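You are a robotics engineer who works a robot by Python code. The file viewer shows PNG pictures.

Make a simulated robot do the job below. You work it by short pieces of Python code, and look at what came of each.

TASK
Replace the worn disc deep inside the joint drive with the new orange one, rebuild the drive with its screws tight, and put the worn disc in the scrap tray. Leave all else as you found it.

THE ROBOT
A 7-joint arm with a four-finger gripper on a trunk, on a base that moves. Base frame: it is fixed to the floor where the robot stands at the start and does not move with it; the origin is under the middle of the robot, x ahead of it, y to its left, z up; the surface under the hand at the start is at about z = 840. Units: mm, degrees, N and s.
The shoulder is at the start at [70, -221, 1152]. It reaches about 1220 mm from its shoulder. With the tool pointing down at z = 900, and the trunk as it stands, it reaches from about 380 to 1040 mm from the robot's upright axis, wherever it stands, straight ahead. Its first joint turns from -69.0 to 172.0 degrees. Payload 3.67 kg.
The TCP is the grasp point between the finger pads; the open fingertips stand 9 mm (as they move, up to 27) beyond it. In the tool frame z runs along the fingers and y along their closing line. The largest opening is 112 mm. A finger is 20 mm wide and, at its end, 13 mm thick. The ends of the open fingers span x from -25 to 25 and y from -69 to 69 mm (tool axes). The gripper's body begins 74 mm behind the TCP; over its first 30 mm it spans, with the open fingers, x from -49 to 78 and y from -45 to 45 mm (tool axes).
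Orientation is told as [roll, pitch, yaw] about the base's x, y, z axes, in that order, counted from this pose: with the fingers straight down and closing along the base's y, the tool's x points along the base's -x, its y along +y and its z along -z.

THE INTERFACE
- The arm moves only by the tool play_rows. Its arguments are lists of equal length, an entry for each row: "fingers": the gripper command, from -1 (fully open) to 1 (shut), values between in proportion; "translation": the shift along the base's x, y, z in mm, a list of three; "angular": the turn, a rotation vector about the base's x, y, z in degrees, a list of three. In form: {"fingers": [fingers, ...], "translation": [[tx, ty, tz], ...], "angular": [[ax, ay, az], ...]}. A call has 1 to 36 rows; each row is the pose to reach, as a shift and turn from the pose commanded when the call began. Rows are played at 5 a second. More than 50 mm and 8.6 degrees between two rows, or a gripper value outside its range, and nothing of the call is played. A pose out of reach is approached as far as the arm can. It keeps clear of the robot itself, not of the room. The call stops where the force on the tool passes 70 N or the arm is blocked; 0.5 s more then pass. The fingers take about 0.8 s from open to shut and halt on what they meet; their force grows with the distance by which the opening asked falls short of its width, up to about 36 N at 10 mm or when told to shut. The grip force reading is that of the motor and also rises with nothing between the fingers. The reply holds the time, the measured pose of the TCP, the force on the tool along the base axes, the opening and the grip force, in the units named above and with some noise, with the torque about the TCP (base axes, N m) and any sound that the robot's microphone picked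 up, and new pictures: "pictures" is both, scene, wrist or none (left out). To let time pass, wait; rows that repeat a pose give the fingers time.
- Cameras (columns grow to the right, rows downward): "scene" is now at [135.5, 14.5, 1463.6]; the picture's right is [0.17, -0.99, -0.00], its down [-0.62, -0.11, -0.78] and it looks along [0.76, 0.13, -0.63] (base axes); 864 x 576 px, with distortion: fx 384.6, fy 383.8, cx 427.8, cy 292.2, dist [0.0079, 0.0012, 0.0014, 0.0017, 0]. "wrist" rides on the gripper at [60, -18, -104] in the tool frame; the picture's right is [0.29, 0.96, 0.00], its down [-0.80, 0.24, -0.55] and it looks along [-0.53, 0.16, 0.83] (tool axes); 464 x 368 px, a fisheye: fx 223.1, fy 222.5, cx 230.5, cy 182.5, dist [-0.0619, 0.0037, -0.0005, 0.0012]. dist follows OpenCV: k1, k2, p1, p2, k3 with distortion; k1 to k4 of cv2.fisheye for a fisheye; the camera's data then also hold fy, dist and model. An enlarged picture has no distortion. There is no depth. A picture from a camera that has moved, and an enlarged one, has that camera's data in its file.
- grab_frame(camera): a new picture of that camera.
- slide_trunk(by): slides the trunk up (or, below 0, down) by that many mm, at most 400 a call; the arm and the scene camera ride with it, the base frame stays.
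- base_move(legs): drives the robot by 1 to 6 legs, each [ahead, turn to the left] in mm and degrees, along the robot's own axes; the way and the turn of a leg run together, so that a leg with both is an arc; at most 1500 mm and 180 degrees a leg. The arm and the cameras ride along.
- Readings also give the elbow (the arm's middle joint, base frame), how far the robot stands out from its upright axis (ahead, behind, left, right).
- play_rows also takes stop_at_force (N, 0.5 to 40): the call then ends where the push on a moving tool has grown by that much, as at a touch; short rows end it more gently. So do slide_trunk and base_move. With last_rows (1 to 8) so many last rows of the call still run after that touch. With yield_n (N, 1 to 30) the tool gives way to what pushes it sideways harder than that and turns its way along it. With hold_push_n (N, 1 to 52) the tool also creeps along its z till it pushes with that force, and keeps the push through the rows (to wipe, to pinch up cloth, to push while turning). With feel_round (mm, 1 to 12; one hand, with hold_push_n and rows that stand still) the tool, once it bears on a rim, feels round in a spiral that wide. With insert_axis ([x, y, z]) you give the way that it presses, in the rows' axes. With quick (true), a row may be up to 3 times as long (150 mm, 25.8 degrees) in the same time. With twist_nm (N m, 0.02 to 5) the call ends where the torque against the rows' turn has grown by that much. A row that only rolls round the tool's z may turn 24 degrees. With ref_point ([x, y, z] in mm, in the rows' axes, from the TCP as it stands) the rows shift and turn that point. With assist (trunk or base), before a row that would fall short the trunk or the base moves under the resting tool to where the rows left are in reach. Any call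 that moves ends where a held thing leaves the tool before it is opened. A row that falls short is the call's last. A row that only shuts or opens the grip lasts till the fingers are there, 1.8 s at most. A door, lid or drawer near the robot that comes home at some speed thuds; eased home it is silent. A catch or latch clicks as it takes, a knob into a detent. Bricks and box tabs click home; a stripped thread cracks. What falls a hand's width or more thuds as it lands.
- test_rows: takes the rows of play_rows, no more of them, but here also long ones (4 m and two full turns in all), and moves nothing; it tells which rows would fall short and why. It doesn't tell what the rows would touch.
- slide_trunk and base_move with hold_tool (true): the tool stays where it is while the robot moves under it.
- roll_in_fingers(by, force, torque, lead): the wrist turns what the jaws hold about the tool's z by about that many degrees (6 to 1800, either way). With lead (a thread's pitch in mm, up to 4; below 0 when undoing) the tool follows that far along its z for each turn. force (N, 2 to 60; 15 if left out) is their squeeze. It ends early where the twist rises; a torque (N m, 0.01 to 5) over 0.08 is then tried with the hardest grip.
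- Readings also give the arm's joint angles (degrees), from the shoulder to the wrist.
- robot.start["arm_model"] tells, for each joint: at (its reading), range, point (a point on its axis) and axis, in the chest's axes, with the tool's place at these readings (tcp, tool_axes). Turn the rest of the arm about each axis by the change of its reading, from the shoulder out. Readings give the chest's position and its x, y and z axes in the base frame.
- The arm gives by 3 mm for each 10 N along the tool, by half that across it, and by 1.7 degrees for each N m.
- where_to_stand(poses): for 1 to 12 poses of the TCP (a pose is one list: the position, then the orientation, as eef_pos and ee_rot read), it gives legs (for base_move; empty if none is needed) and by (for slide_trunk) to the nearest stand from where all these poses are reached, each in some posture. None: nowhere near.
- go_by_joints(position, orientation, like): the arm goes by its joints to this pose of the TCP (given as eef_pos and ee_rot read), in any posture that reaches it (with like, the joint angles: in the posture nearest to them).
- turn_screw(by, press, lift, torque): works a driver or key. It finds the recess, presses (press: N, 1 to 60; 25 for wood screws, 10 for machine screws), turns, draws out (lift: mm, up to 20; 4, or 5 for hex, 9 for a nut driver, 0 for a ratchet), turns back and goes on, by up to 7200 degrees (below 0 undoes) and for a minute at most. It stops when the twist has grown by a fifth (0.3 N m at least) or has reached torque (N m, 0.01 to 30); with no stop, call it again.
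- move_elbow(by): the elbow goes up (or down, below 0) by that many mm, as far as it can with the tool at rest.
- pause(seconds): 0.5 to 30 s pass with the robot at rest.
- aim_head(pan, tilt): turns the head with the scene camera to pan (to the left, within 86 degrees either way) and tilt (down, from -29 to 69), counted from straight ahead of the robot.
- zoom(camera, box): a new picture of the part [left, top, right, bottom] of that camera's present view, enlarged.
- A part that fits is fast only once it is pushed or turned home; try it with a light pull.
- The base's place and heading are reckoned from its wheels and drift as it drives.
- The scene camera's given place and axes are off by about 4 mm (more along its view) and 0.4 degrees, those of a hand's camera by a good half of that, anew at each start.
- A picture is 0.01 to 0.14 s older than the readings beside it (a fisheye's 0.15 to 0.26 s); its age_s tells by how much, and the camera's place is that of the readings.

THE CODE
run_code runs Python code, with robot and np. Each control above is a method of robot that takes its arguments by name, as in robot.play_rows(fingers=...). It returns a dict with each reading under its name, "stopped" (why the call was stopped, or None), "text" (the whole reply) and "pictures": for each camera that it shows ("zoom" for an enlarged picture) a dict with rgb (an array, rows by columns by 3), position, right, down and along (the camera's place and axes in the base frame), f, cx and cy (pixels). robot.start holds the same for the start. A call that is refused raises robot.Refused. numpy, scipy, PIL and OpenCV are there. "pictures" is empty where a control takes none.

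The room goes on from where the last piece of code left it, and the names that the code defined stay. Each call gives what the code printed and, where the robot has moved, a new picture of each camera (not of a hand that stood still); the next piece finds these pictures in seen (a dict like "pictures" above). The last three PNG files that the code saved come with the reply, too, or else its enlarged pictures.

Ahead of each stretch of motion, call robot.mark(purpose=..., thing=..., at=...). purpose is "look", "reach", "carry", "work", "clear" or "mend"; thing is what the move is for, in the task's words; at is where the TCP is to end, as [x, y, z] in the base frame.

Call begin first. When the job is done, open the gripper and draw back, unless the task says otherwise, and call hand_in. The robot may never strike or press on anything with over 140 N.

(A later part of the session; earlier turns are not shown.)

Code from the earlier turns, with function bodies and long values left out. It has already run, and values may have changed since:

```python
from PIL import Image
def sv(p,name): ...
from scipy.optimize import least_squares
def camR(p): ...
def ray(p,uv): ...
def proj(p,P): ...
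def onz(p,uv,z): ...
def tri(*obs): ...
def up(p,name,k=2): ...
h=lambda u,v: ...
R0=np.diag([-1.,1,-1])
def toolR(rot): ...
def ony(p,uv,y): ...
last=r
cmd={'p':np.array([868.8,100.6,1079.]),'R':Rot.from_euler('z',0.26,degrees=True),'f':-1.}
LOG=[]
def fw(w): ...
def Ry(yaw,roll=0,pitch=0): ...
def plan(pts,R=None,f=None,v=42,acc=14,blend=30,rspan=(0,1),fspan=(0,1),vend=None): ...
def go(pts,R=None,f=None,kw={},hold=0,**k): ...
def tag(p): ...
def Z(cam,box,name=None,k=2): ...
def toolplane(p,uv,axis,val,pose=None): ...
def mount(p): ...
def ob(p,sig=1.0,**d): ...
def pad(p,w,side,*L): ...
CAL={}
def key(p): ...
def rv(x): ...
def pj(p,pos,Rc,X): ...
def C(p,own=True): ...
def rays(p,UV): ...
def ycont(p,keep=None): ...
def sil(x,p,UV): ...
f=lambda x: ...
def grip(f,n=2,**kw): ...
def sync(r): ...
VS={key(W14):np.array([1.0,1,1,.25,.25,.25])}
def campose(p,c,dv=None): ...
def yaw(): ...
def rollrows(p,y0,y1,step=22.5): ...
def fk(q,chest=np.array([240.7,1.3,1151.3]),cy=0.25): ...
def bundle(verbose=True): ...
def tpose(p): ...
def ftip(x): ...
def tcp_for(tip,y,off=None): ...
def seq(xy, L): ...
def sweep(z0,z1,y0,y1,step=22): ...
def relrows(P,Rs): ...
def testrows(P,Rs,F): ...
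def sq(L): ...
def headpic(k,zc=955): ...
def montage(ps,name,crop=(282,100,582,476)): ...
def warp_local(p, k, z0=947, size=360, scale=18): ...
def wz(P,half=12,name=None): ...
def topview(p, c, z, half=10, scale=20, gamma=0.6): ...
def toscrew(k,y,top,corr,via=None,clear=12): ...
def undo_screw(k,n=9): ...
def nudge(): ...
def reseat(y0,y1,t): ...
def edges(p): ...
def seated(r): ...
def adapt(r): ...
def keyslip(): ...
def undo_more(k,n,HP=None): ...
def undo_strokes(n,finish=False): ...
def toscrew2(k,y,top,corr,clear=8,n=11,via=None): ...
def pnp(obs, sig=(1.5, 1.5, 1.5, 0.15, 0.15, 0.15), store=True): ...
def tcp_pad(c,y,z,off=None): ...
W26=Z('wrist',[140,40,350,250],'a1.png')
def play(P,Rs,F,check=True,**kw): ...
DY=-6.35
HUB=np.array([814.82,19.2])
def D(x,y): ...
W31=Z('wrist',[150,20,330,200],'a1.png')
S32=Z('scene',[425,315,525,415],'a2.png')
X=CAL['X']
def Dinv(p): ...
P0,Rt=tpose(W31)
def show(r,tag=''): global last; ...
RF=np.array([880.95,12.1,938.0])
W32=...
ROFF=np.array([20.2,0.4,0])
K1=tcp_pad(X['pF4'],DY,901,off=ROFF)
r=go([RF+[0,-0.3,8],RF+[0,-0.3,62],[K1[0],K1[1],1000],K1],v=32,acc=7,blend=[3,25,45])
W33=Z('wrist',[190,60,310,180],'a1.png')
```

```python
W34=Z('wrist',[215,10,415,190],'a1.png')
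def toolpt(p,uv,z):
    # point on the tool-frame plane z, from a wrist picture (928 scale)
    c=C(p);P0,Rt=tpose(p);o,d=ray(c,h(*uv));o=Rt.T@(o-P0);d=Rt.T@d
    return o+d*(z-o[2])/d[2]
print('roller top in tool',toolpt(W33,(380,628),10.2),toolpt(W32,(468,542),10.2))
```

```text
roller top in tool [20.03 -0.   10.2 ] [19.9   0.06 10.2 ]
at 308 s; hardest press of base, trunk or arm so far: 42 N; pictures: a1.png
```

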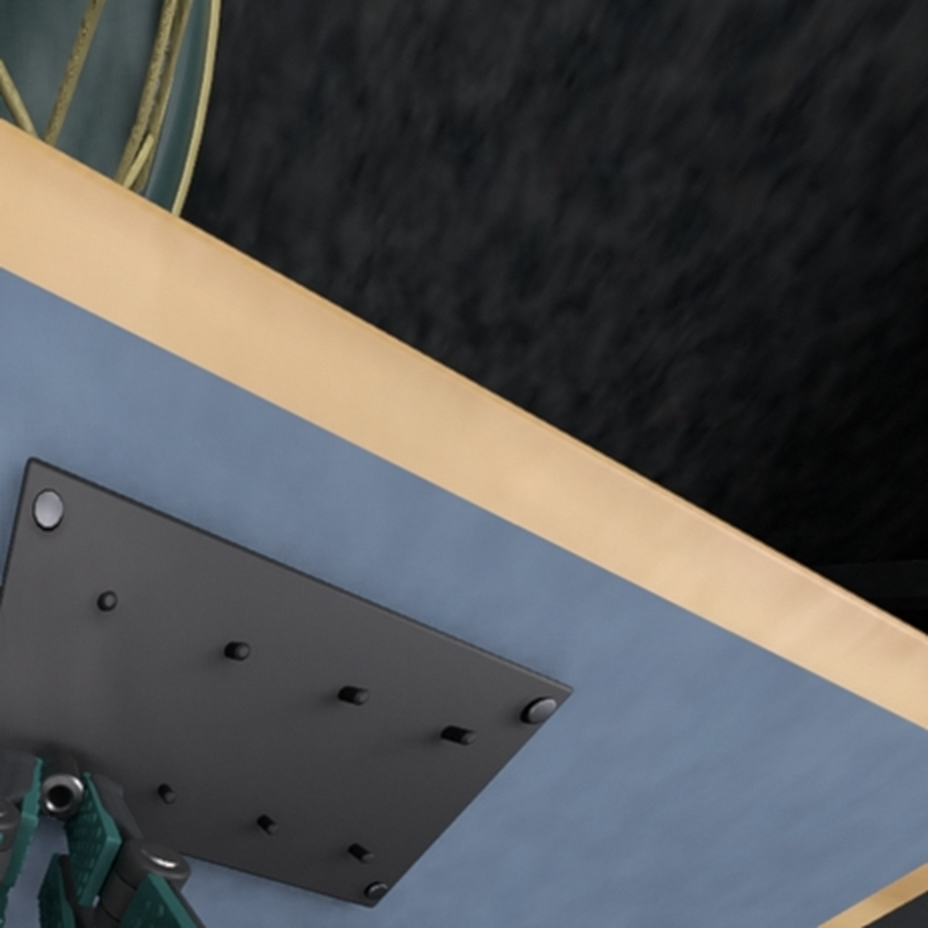

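```python
dv=pnp([(W34,X['kNR'],(48,510)),(W34,X['pN4'],(110,602)),(W34,X['pN3'],(243,651)),(W33,X['pF3'],(752,633)),(W33,X['kFR'],(121,563))],sig=(1,1,1,.12,.12,.12))
P0,Rt=tpose(W33);b=P0+Rt@[20.0,0,37.5];e=X['pF4']-b;print('bottom',b,'to pin',e)
if np.linalg.norm(e[:2])<3:
    K1=K1+np.r_[e[:2],0]
    r=go([K1-[0,0,3],K1-[0,0,19]],v=3,acc=2,blend=1,kw=dict(stop_at_force=3))
    S34=Z('scene',[345,375,405,435],'a2.png')
```

```text
pnp [-0.48  0.33  0.49 -0.04  0.02  0.01] rms px 0.6925454234394037
bottom [759.13 198.86 863.99] to pin [ 0.34  0.13 -6.46]
t 309.6 cmd [779.85 196.48 884.7 ] [ 0.    0.   -6.35] err [ 0.25 -0.18  0.  ] rot [0.0, 0.2, -6.5] F [0.5, 0.2, 0.9] M [0.04, 0.01, 0.01] w 14.1 g 24.6 q1,6,7 [126.3, -44.4, 95.1] elbow [741.4, -151.1, 1438.6]
   | stopped in row 8: the force on the tool changed by as much as was asked; the commanded pose now lies on the row's line, as far along as the tool got
at 310 s; hardest press of base, trunk or arm so far: 42 N; pictures: scene, wrist, a2.png
```

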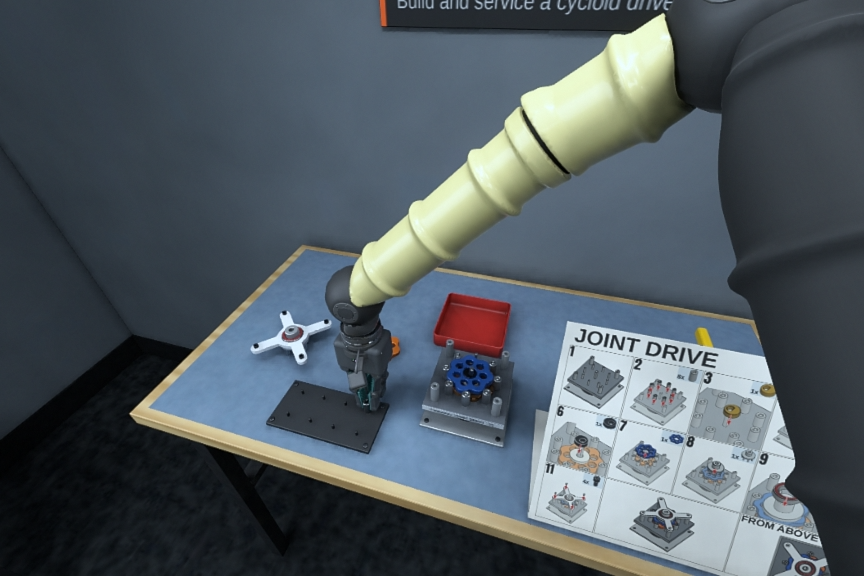

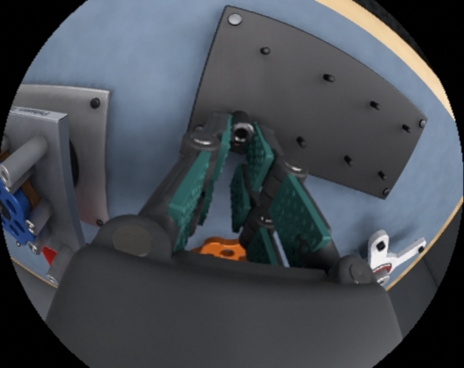

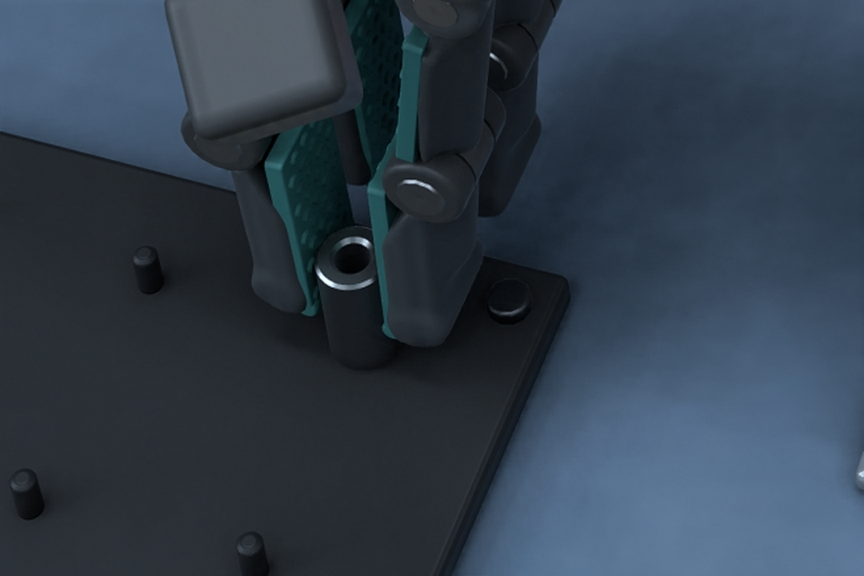

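```python
K1PUT=cmd['p'].copy()
robot.mark(purpose='clear',thing='far roller',at=[float(K1[0]),float(K1[1]),930])
r=grip(fw(24),2)
ROFF2=np.array([-23.3,0,0])
RN=tcp_pad(D(-46,0),DY,938,off=ROFF2);print(RN)
robot.mark(purpose='reach',thing='near roller',at=[float(v) for v in RN])
r=go([[K1[0],K1[1],990],[RN[0],RN[1],995],[RN[0],RN[1],962]],blend=[55,22],v=36,acc=10)
W35=Z('wrist',[150,60,330,240],'a1.png')
S35=Z('scene',[425,335,525,435],'a2.png')
```

```text
t 310.4 cmd [779.85 196.48 884.7 ] [ 0.    0.   -6.35] err [0.05 0.42 0.3 ] rot [0.0, 0.2, -6.5] F [-1.0, 0.4, -0.6] M [0.05, 0.0, 0.01] w 24.1 g 0.1 q1,6,7 [126.2, -44.4, 95.1] elbow [742.8, -150.1, 1435.9]
   | mean force: [0.02, 0.42, 0.26]
[745.95  26.86 938.  ]
t 313.3 cmd [745.95  26.86 962.  ] [ 0.    0.   -6.35] err [-1.25 -0.46  0.2 ] rot [0.1, 0.1, -6.5] F [-0.3, 0.0, -0.1] M [0.02, 0.02, 0.0] w 24.1 g 0.1 q1,6,7 [136.5, -46.4, 91.0] elbow [680.4, -329.4, 1500.4]
at 313 s; hardest press of base, trunk or arm so far: 42 N; pictures: scene, wrist, a1.png, a2.png
```

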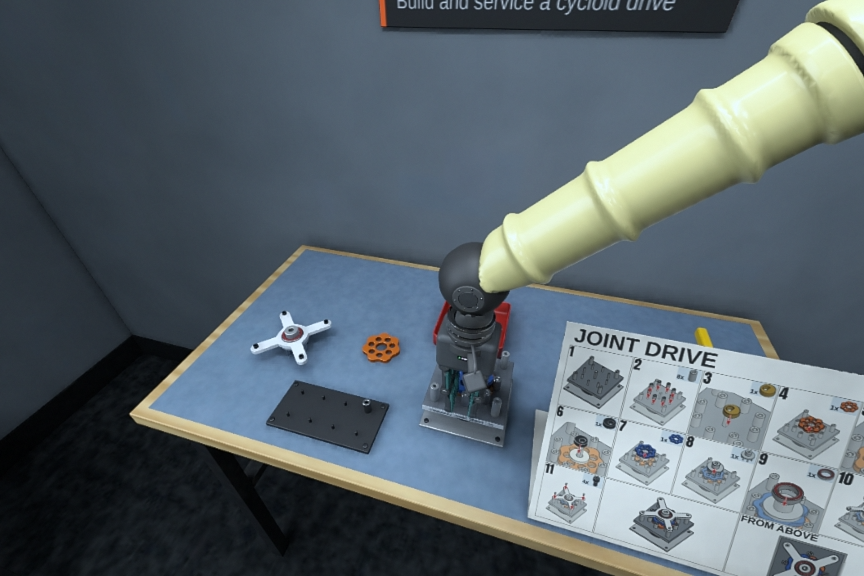

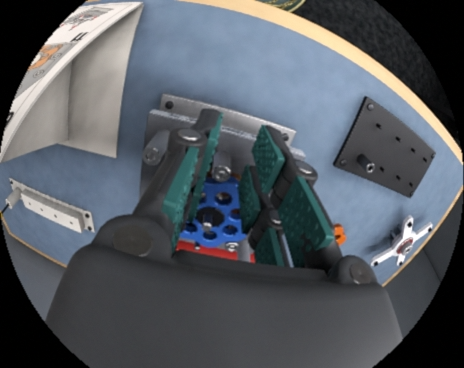

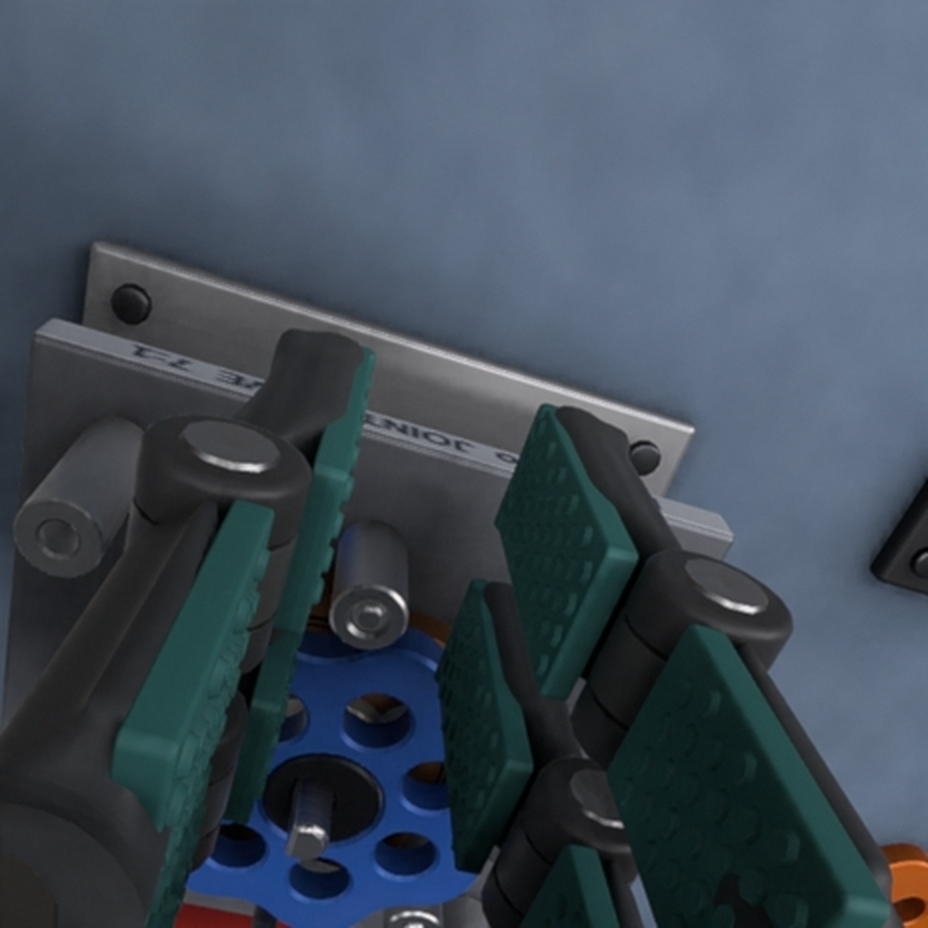

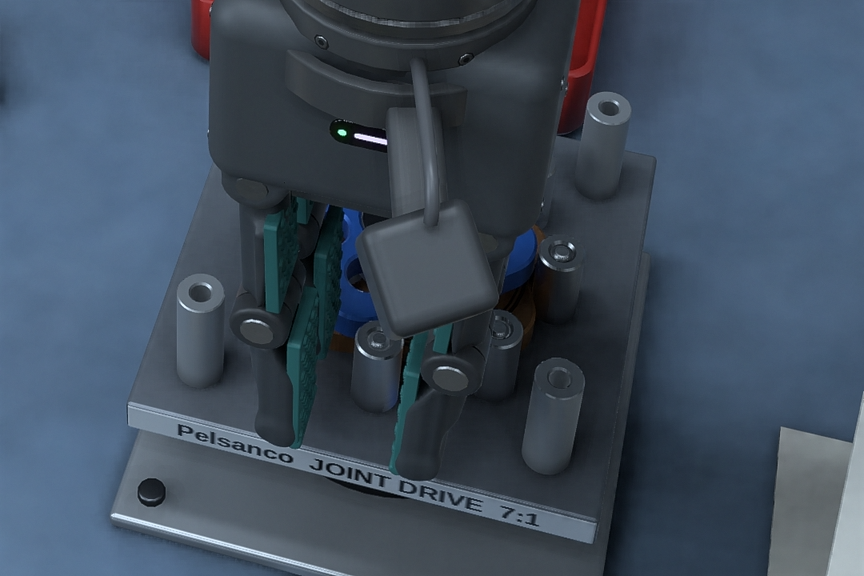

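```python
def DZ(x,y,z): return np.r_[D(x,y),z]
dv=pnp([(W35,DZ(-46,0,927.3),(369,616)),(W35,DZ(-52,-52,937.6),(59,536)),(W35,X['bNR'],(131,306)),(W35,X['b0'],(320,879)),(W35,X['b3'],(378,720)),(W35,X['plNL'],(731,541))],sig=(1,1,1,.12,.12,.12))
P0,Rt=tpose(W35);q=Rt.T@(DZ(-46,0,927.3)-P0);print('roller in tool',q)
RN=RN-np.r_[dv[:3]];print(RN)
r=go([RN+[0,0,18],RN],f=fw(21),v=9,acc=5,blend=2,kw=dict(stop_at_force=6))
if not r['stopped']:
    r=grip(fw(7),3)
    W36=Z('wrist',[180,120,280,220],'a1.png')
    S36=Z('scene',[440,370,500,430],'a2.png')
```

```text
pnp [-0.83  0.08  2.02 -0.05  0.06  0.05] rms px 0.61144601967844
roller in tool [-24.16   0.03  36.7 ]
[746.77  26.79 935.98]
t 315.0 cmd [746.77  26.79 935.98] [ 0.    0.   -6.35] err [-2.07  0.91  0.72] rot [0.1, 0.1, -6.5] F [0.1, 0.1, -0.1] M [0.0, -0.01, 0.0] w 22.0 g 0.1 q1,6,7 [134.8, -43.8, 92.8] elbow [693.7, -315.2, 1492.9]
t 316.2 cmd [746.77  26.79 935.98] [ 0.    0.   -6.35] err [-1.77  0.61  1.12] rot [0.2, 0.2, -6.5] F [-0.4, -0.3, 1.3] M [0.0, 0.01, 0.0] w 14.3 g 21.8 q1,6,7 [134.8, -43.9, 92.7] elbow [693.4, -315.8, 1495.6]
   | mean force: [-0.15, 0.02, 0.06]
at 316 s; hardest press of base, trunk or arm so far: 42 N; pictures: scene, wrist, a1.png, a2.png
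```

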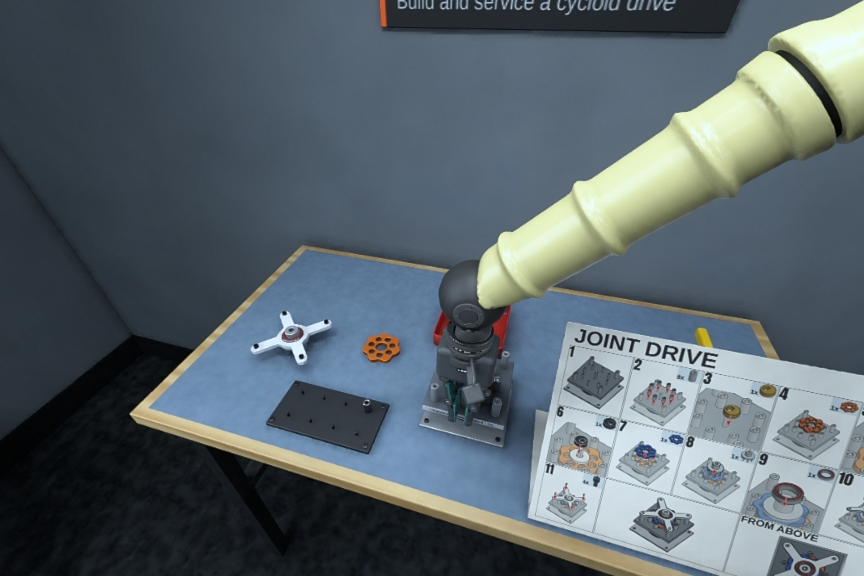

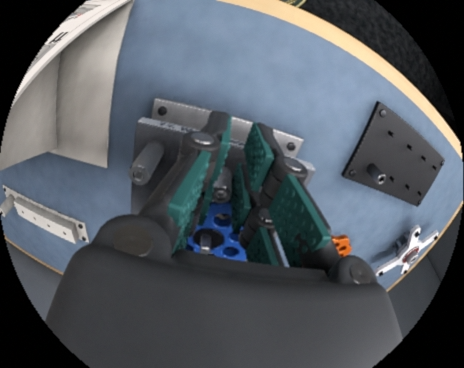

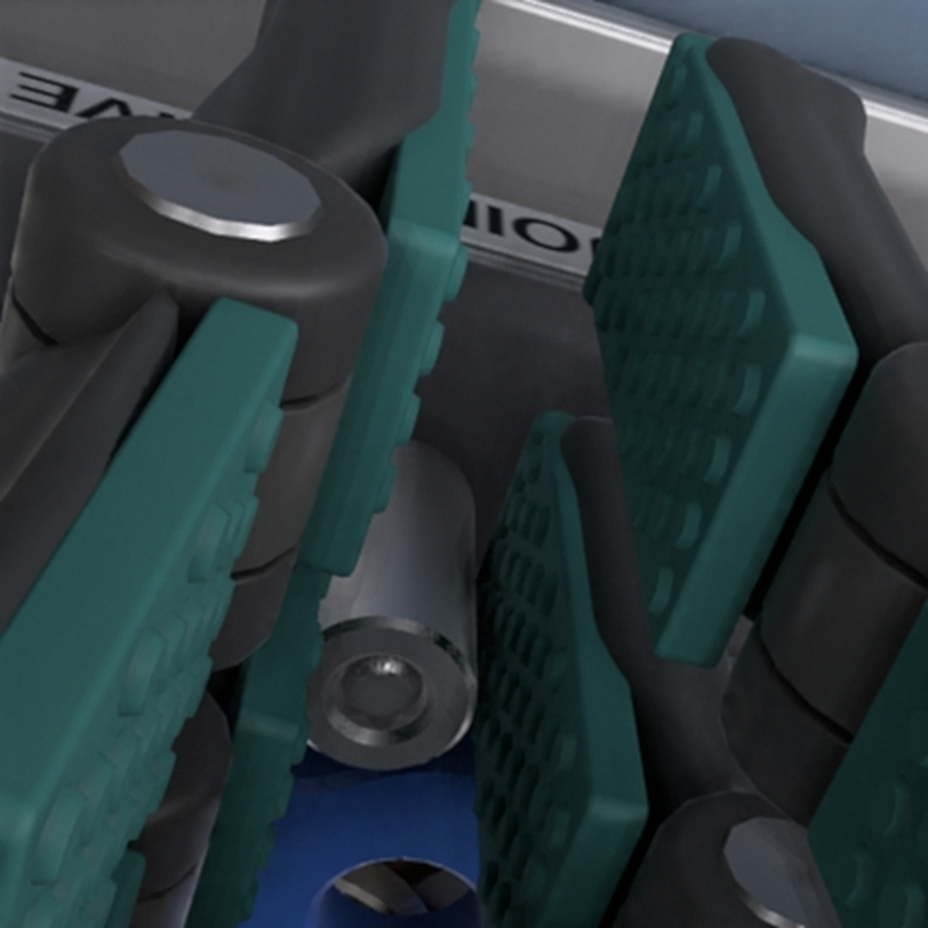

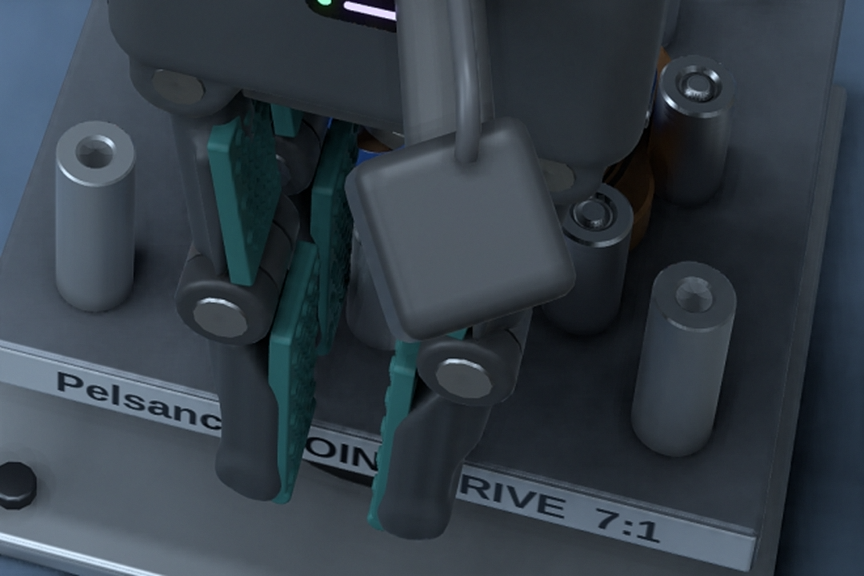

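```python
print(toolpt(W36,(391,693),10.2))
ROFF2=np.r_[toolpt(W36,(391,693),10.2)[:2],0]
K2=tcp_pad(X['pF3'],DY,899.5,off=ROFF2)+[0.5,0,0]
robot.mark(purpose='carry',thing='near roller',at=[float(K2[0]),float(K2[1]),884])
r=go([RN+[0,0,8],RN+[0,0,62],[K2[0],K2[1],995],K2],v=32,acc=7,blend=[3,22,45])
W37=Z('wrist',[150,40,370,260],'a1.png')
S37=Z('scene',[320,365,390,435],'a2.png')
```

```text
[-23.5    0.79  10.2 ]
t 319.8 cmd [741.48 245.46 899.5 ] [ 0.    0.   -6.35] err [-0.28  0.34  0.7 ] rot [0.1, 0.1, -6.5] F [0.3, -0.5, 0.0] M [-0.02, -0.01, 0.02] w 13.1 g 20.3 q1,6,7 [128.3, -44.5, 98.3] elbow [721.9, -108.7, 1451.2]
at 320 s; hardest press of base, trunk or arm so far: 42 N; pictures: scene, wrist, a1.png, a2.png
```

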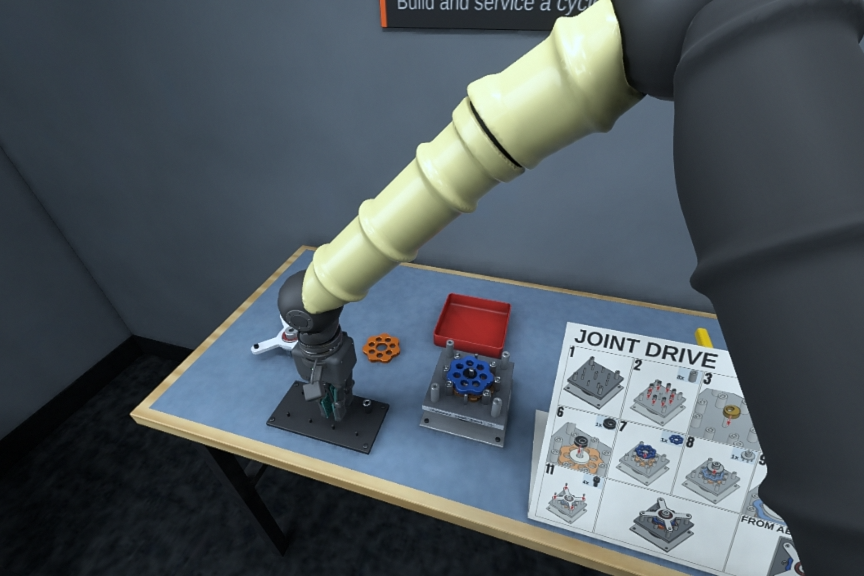

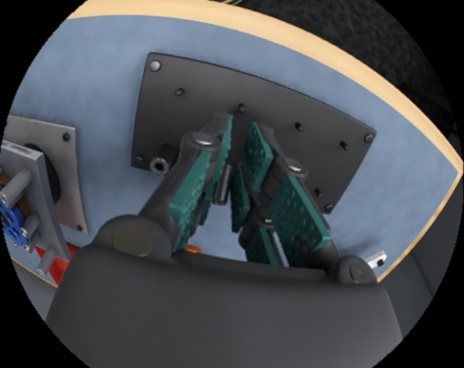

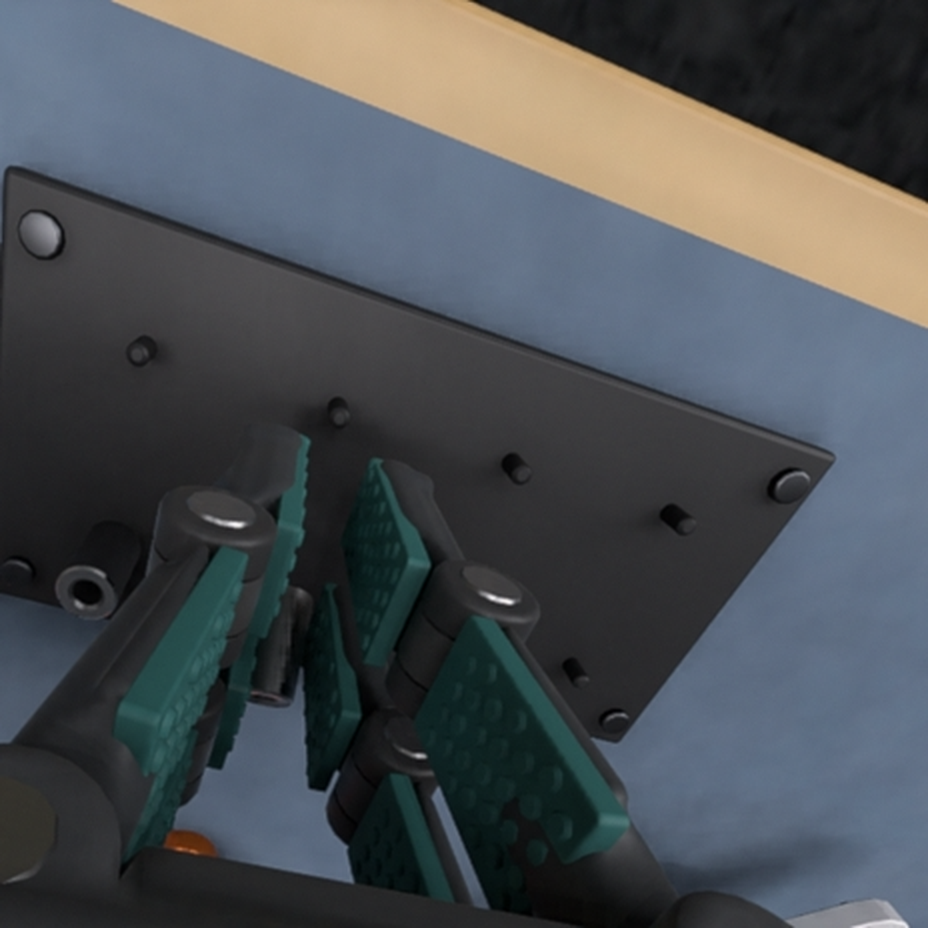

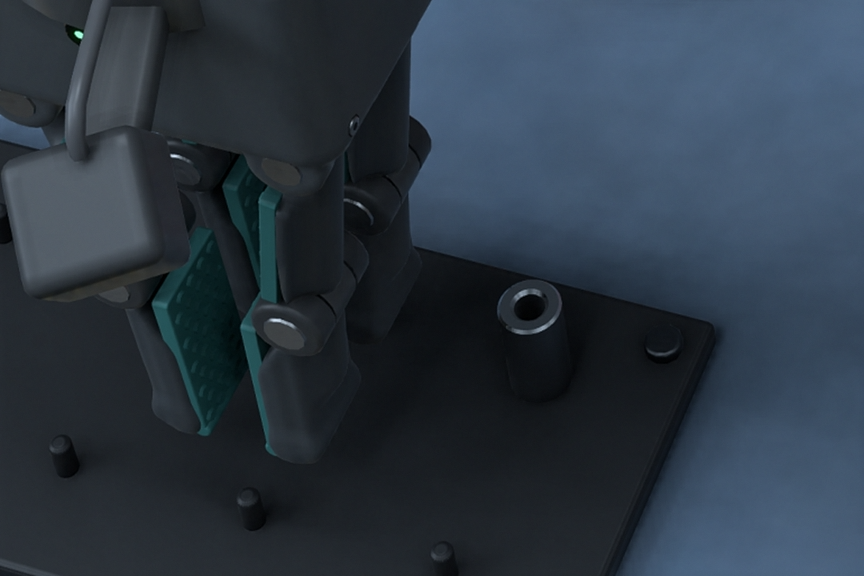

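```python
W38=Z('wrist',[180,120,280,220],'a1.png')
W39=Z('wrist',[200,155,250,210]);im=(255*(W39['rgb']/255.)**0.55).astype(np.uint8);Image.fromarray(im).resize((928,928),Image.LANCZOS).save('a2.png')
S38=Z('scene',[320,385,360,425]);im=(255*(S38['rgb']/255.)**0.55).astype(np.uint8);Image.fromarray(im).save('a3.png')
```

```text
at 320 s; hardest press of base, trunk or arm so far: 42 N; pictures: a1.png, a2.png, a3.png
```

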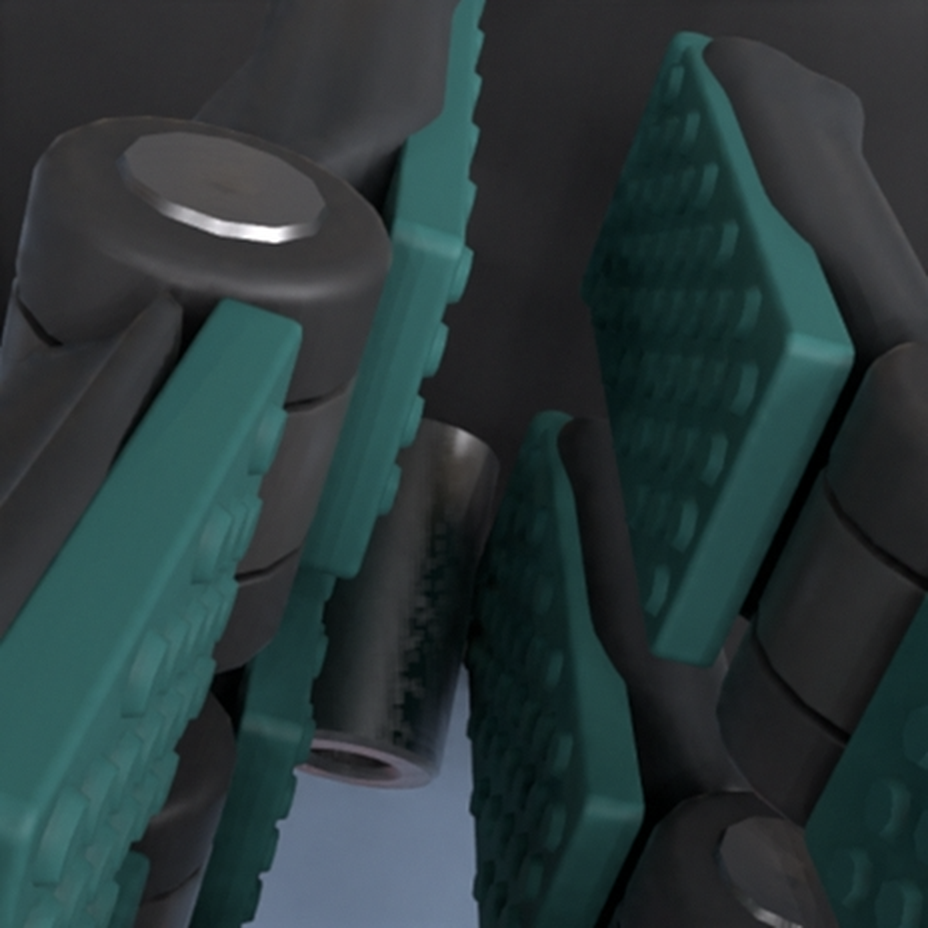

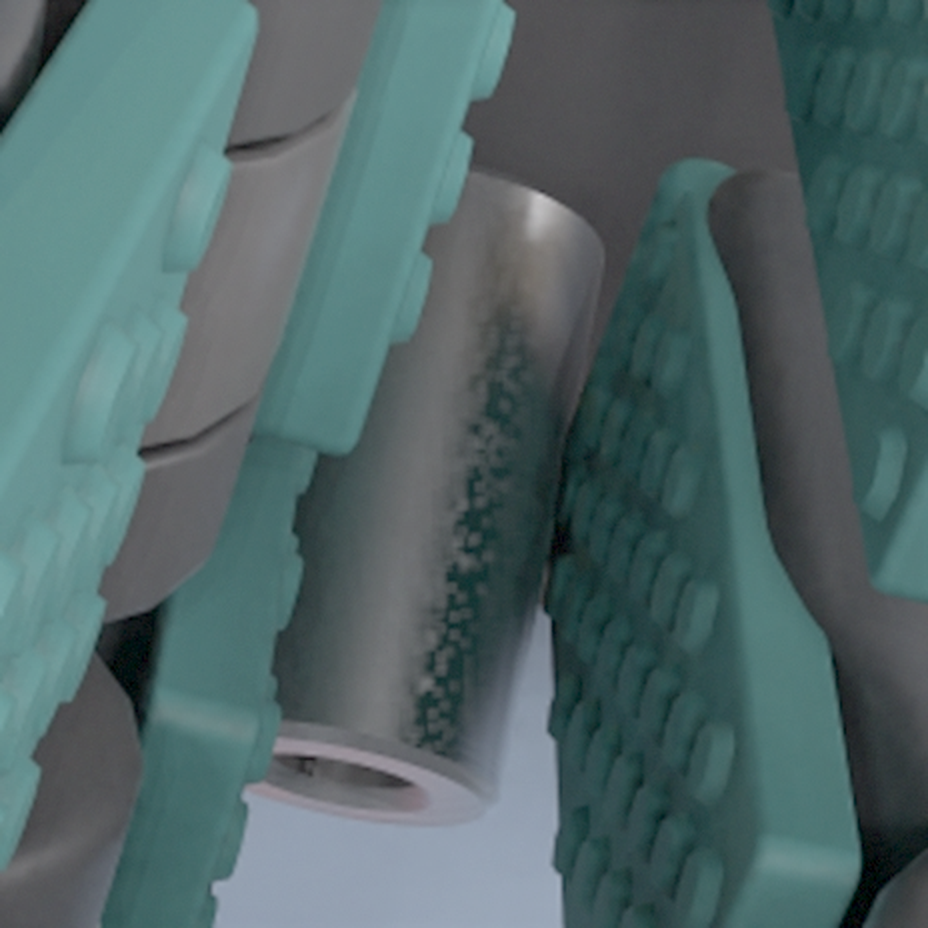

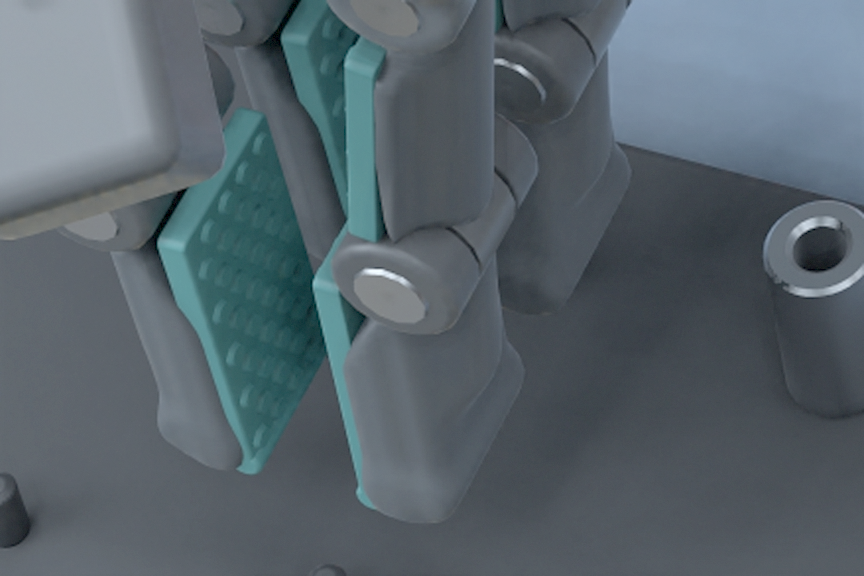

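```python
def toolrays(p,UV):
    c=C(p);P0,Rt=tpose(p);o,d=rays(c,[h(*uv) for uv in UV]);return Rt.T@(o-P0),d@Rt
def circ_res(o,d,c,a,r):
    t=((c-o)@a)/(d@a);return np.linalg.norm(o+d*t[:,None]-c,axis=1)-r
def circ_px(p,UV,c,a,r):
    cc=C(p);P0,Rt=tpose(p);e1=np.cross(a,[0,1,0]);e1/=np.linalg.norm(e1);e2=np.cross(a,e1)
    th=np.linspace(0,2*np.pi,720);Pt=c+r*(np.outer(np.cos(th),e1)+np.outer(np.sin(th),e2))
    uv=proj(cc,P0+Pt@Rt.T)*2+0.5
    return np.array([np.min(np.linalg.norm(uv-q,axis=1)) for q in UV])
def rfit(x):
    a=np.array([np.sin(x[3]),x[4],np.cos(x[3])]);a/=np.linalg.norm(a);c=x[:3]
    o,d=toolrays(W39,[(601,290),(578,410),(520,700),(503,775)])
    n=np.cross(d,a);n/=np.linalg.norm(n,axis=1)[:,None]
    R=list((np.abs(n@(c-o))-7)*17)
    R+=list(circ_px(W39,[(490,803),(420,823),(340,815),(330,740),(420,757),(280,738)],c,a,6.4))
    R+=list(circ_px(W39,[(422,787),(340,757),(340,798)],c,a,3.8))
    R+=list(circ_px(W39,[(470,172),(545,195),(590,226)],c+a*26.9,a,7))
    return np.r_[R,(c[1]-0.4)/0.15,x[4]/0.005]
s=least_squares(rfit,[-30,0.4,14,0.65,0]);print(s.x,np.degrees(s.x[3]),s.fun)
a=np.array([np.sin(s.x[3]),0,np.cos(s.x[3])]);print('top',s.x[:3],'bottom',s.x[:3]+27.5*a)
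```

```text
[-35.5    0.71  16.48   1.15  -0.07] 65.9777156614821 [ -3.81  -2.2   -0.01  -0.91   6.06   1.07   0.41   0.7    4.56   4.13   1.64   1.84   1.1    4.24   1.39   3.52   2.07 -13.05]
top [-35.5    0.71  16.48] bottom [-10.38   0.71  27.68]
at 320 s; hardest press of base, trunk or arm so far: 42 N; pictures: none, as the robot has not moved
```

```python
for th in (0.5,0.65,0.8):
    s=least_squares(lambda x:rfit(x)*np.r_[np.ones(16),0.5,0.1],[-30,0.4,14,th,0],bounds=([-60,-5,-10,0,-0.3],[0,5,40,0.9,0.3]));print(s.x,np.degrees(s.x[3]),s.fun)
    a=np.array([np.sin(s.x[3]),s.x[4],np.cos(s.x[3])]);print('top',s.x[:3],'bottom',s.x[:3]+27.5*a)
# check on the upright roller for length
for p,uv in ((W36,(391,693)),(W36,(405,445))): print(toolpt(p,uv,10.2),toolpt(p,uv,37.5))
```

```text
[-34.61   0.63  15.22   0.65   0.  ] 37.459626126918444 [ 1.26  0.98 -1.46 -3.55  2.13  0.29  1.53  0.53  4.48  3.85  1.96  0.14  1.66  0.54  0.87  0.28  0.78  0.01]
top [-34.61   0.63  15.22] bottom [-17.89   0.65  37.05]
[-21.25  -3.09  -1.61   0.71   0.02] 40.817507587714594 [ -9.78  -7.66  -4.26  -4.67   4.17   3.34   6.61   0.67   9.18   7.28   4.94   0.42   2.21  20.69   7.18  26.33 -11.62   0.35]
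top [-21.25  -3.09  -1.61] bottom [-3.27 -2.6  19.2 ]
[-21.28  -3.06  -1.58   0.71   0.02] 40.832074884266675 [ -9.83  -7.79  -4.57  -5.02   3.66   3.4    6.64   0.84   9.14   7.08   4.54   0.51   2.2   20.78   7.22  26.33 -11.52   0.34]
top [-21.28  -3.06  -1.58] bottom [-3.29 -2.6  19.23]
[-23.5    0.79  10.2 ] [-43.41   5.53  37.5 ]
[-3.27 -3.92 10.2 ] [-18.36  -0.31  37.5 ]
at 320 s; hardest press of base, trunk or arm so far: 42 N; pictures: none, as the robot has not moved
```

```python
RB=np.array([-17.9,0.65,37.05])
Rp=Ry(DY,0,-25)
pinN3=np.array([714.8,249.3,857.5])
print(X['pN4']+rv([0,0,DY])@[0,45,0],X['pF3']+rv([0,0,DY])@[-50,0,0],X['pN3'])
def tcp_off(pt,R,off): return np.array(pt,float)-R.as_matrix()@R0@np.array(off)
b0=cmd['p']+cmd['R'].as_matrix()@R0@RB
b1=pinN3+[0,0,5]
P=[];Rs=[]
for t in (0.12,0.35,0.62,0.85,1.0):
    R=Ry(DY,0,-25*t);b=b0+(b1-b0)*t+[0,0,9*np.sin(np.pi*t)]
    P.append(tcp_off(b,R,RB));Rs.append(R)
    print(b,P[-1]+R.as_matrix()@R0@[25,0,27])
robot.mark(purpose='mend',thing='near roller',at=[float(v) for v in P[-1]-[0,0,11]])
r=play(P,Rs,[cmd['f']]*5)
W40=Z('wrist',[200,155,250,210]);im=(255*(W40['rgb']/255.)**0.55).astype(np.uint8);Image.fromarray(im).resize((928,928),Image.LANCZOS).save('a2.png')
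W41=Z('wrist',[110,60,370,290],'a1.png')
S40=Z('scene',[300,385,380,455]);im=(255*(S40['rgb']/255.)**0.55).astype(np.uint8);Image.fromarray(im).save('a3.png')
```

```text
[714.69 249.13 857.85] [714.73 249.18 857.46] [715.34 249.74 856.33]
[754.   244.75 865.77] [710.82 248.9  873.56]
[743.75 245.94 870.49] [700.02 250.15 873.89]
[731.73 247.33 870.85] [687.9  251.56 869.07]
[721.48 248.52 866.58] [678.05 252.7  860.4 ]
[714.8 249.3 862.5] [671.86 253.42 853.48]
t 322.8 cmd [683.04 252.18 888.51] [  0.   -25.    -6.35] err [-0.34  0.92  1.49] rot [0.5, -25.3, -6.7] F [0.5, 0.6, -0.6] M [0.01, 0.04, 0.02] w 13.1 g 19.9 q1,6,7 [113.8, -74.6, 137.8] elbow [780.4, -98.4, 1341.3]
at 323 s; hardest press of base, trunk or arm so far: 42 N; pictures: scene, wrist, a2.png, a1.png, a3.png
```

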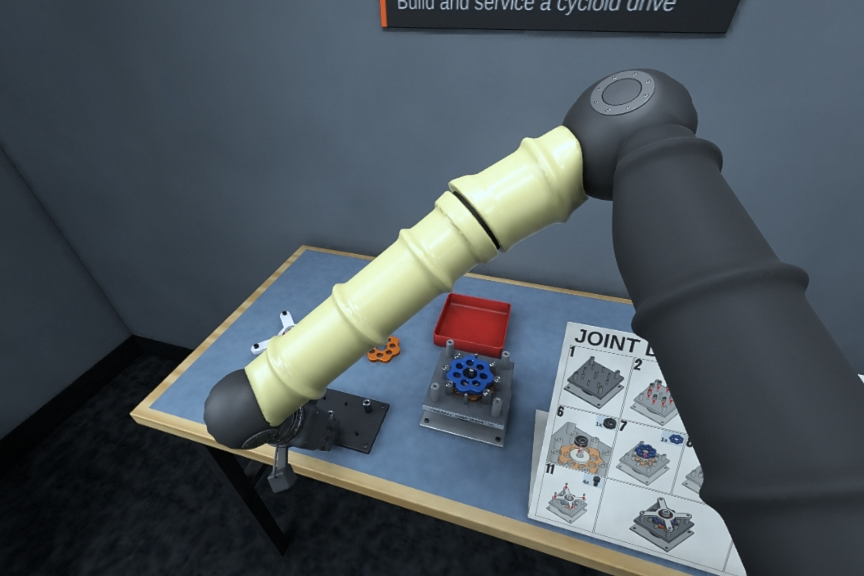

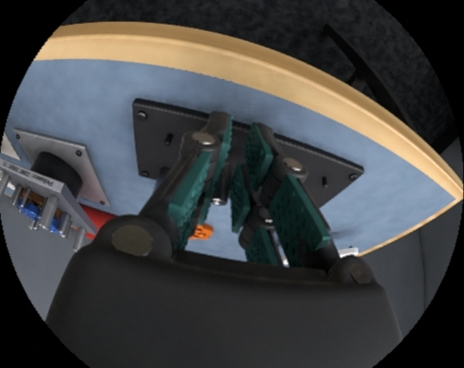

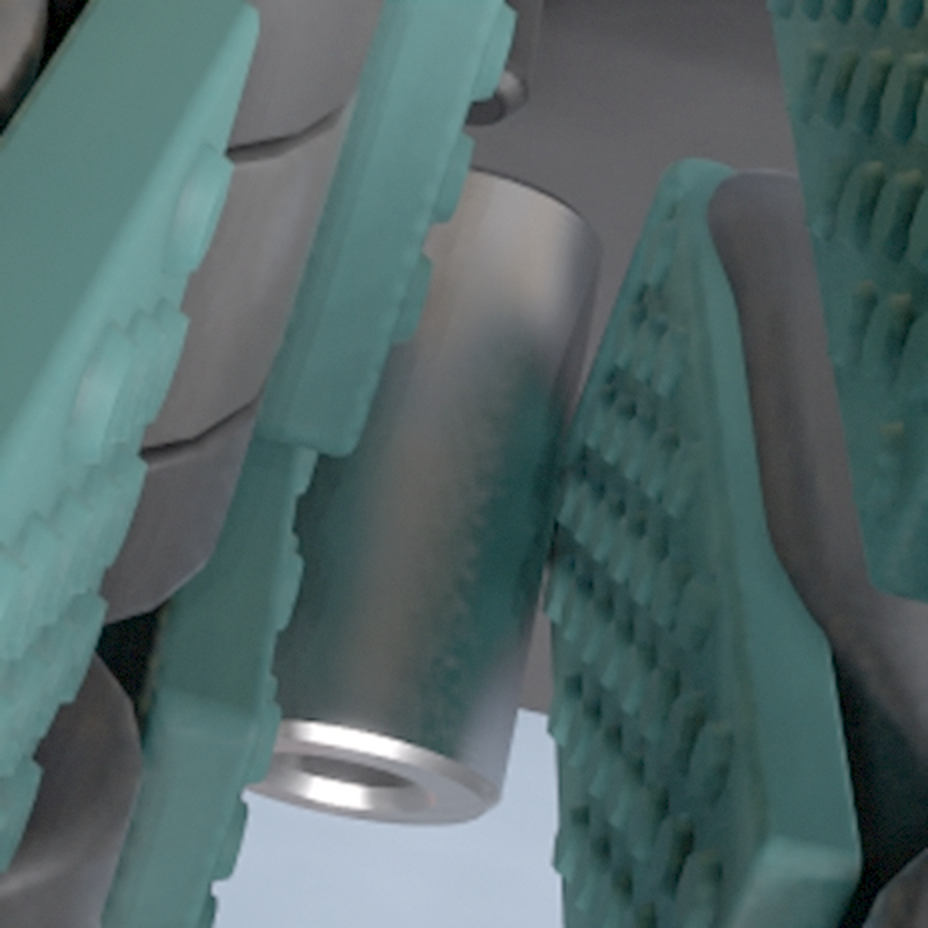

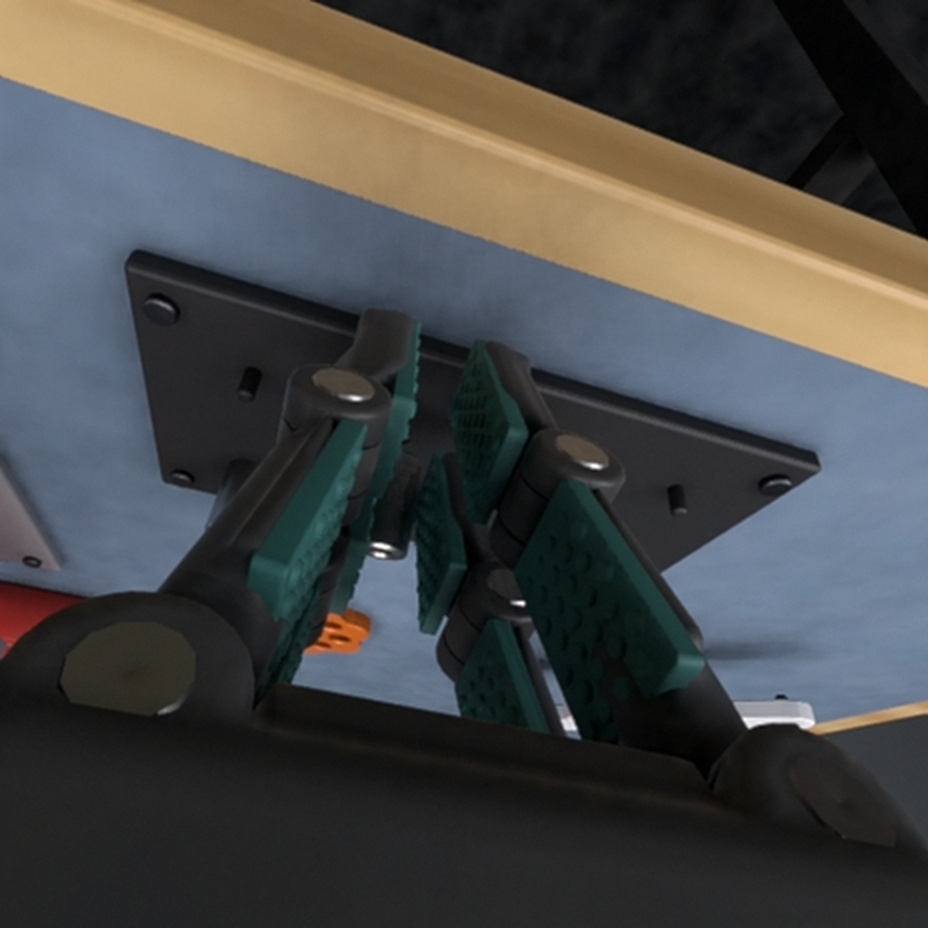

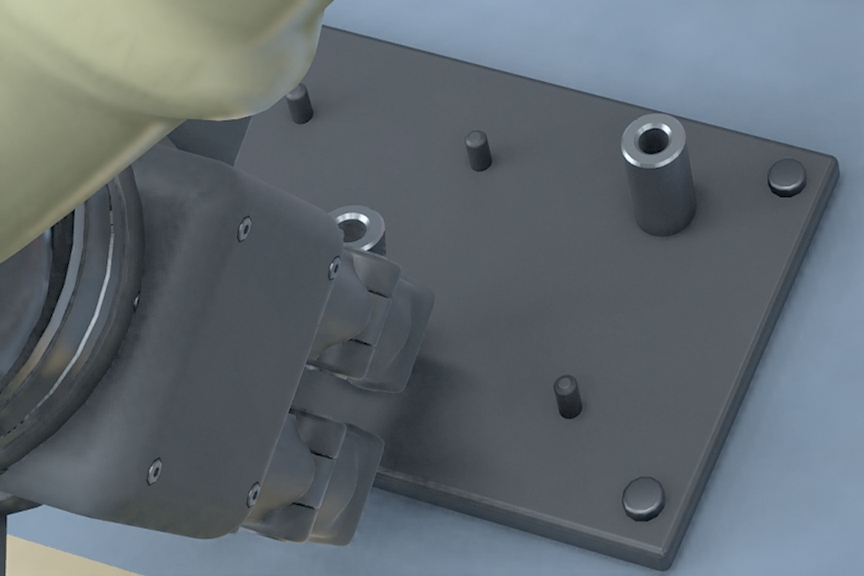

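```python
dv=pnp([(W41,X['kNR'],(159,312)),(W41,X['pN4'],(246,395)),(W41,X['kFR'],(180,479)),(W40,pinN3,(490,101)),(W41,pinN3+rv([0,0,DY])@[0,90,0],(681,511))],sig=(1,1,1,.3,.3,.3))
P0,Rt=tpose(W41);b=P0+Rt@RB;tp=P0+Rt@[-34.6,0.63,15.2];print('bottom',b,'top',tp,'corner',P0+Rt@[25,0,27],'to pin',pinN3-b)
print(proj(C(S40),tp),onz(C(S40),(352,231),tp[2]),proj(C(S40),X['pN4']),proj(C(S40),X['pF3']))
```

```text
pnp [ 2.18 -0.81  0.43  0.41 -0.25  0.52] rms px 0.8402914515371332
bottom [717.12 248.96 863.05] top [722.87 248.15 889.93] corner [674.19 252.76 853.87] to pin [-2.32  0.34 -5.55]
[[366.14 209.56]] [717.5  249.17 889.93] [[565.73 383.54]] [[476.12 138.6 ]]
at 323 s; hardest press of base, trunk or arm so far: 42 N; pictures: none, as the robot has not moved
```

```python
Sz=Z('scene',[322,405,342,422]);im=(255*(Sz['rgb']/255.)**0.55).astype(np.uint8);Image.fromarray(im).save('a3.png')
T,e=tri((C(W40),h(345,775)),(C(S40),(352,231)));print(T,e,Rt.T@(T-P0))
T1,e=tri((C(W40),h(490,101)),(C(S40),proj(C(S40),pinN3)[0]));print(T1,e)
print(onz(C(S40),(653,140),875),onz(C(S40),(567,383),857.5),onz(C(S40),(476,136),857.5))
```

```text
[715.42 247.75 893.38] [0.01, 0.01] [-29.4   -0.5    8.93]
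[714.77 249.3  857.58] [0.03, 0.03]
[759.44 198.85 875.  ] [710.07 204.29 857.5 ] [765.05 243.89 857.5 ]
at 323 s; hardest press of base, trunk or arm so far: 42 N; pictures: a3.png
```

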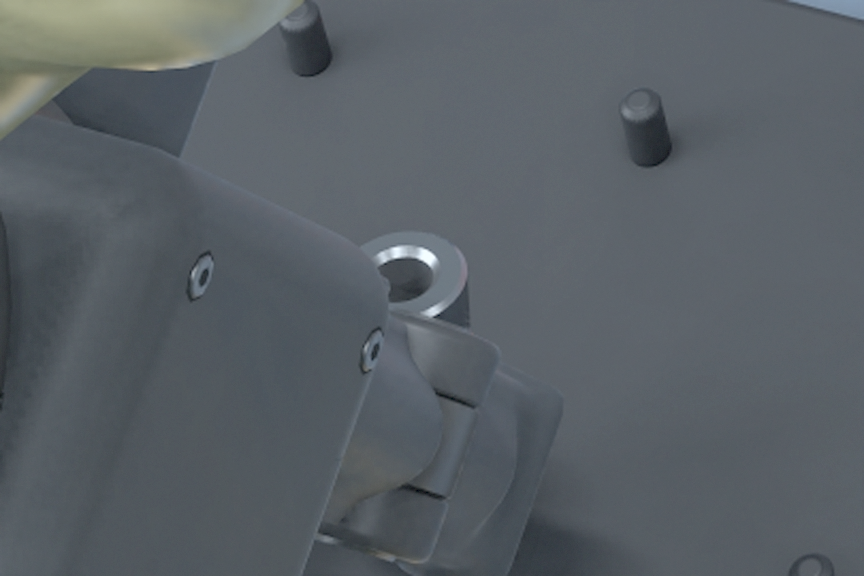

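```python
def circ_w(c_,UV,c,a,r,k=1):
    e1=np.cross(a,[0,1,0]);e1/=np.linalg.norm(e1);e2=np.cross(a,e1)
    th=np.linspace(0,2*np.pi,720);Pt=c+r*(np.outer(np.cos(th),e1)+np.outer(np.sin(th),e2))
    uv=proj(c_,Pt);uv=uv*2+0.5 if k==2 else uv
    return np.array([np.min(np.linalg.norm(uv-q,axis=1)) for q in UV])
cw=C(W40);cs=C(Sz)
def rfit2(x):
    a=np.array([x[3],x[4],-1.]);a/=np.linalg.norm(a);c=x[:3]
    o,d=rays(cw,[h(*uv) for uv in [(600,290),(578,410),(520,700),(503,775)]])
    n=np.cross(d,a);n/=np.linalg.norm(n,axis=1)[:,None]
    R=list((np.abs(n@(c-o))-x[5])*17)
    R+=list(circ_w(cw,[(490,806),(420,824),(340,815),(330,738),(420,755),(280,735)],c,a,x[5]-0.6,2))
    R+=list(circ_w(cw,[(432,795),(340,755),(340,803)],c,a,3.8,2))
    R+=list(circ_w(cw,[(470,170),(545,193),(590,226)],c+a*(x[6]-0.6),a,x[5],2))
    R+=list(circ_w(cs,[(408,232),(445,240),(463,270),(440,308)],c,a,x[5]-0.6))
    R+=list(circ_w(cs,[(405,245),(439,272),(425,293)],c,a,3.8))
    return np.r_[R,(x[5]-7)/0.05,(x[6]-27.5)/0.2]
s=least_squares(rfit2,[715.4,247.8,893.4,-0.2,0,7,27.5]);print(s.x,s.fun)
a=np.array([s.x[3],s.x[4],-1.]);a/=np.linalg.norm(a);bot=s.x[:3]+27.5*a;print('bottom',bot,Rt.T@(bot-P0),Rt.T@(s.x[:3]-P0),np.degrees(np.arccos(-a[2])))
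```

```text
[716.27 247.83 893.19  -0.2    0.03   6.76  26.4 ] [ 1.29  1.28 -2.17 -4.44  0.93  1.5   1.57  0.59  4.07  2.74  1.84  0.12  0.47  1.25  0.68  0.86  0.72  1.65  2.7   1.95  3.97  4.39  1.86 -4.8  -5.51]
bottom [710.93 248.54 866.23] [-13.72  -0.37  31.56] [-30.08  -0.34   9.46] 11.315019657083893
at 323 s; hardest press of base, trunk or arm so far: 42 N; pictures: none, as the robot has not moved
```

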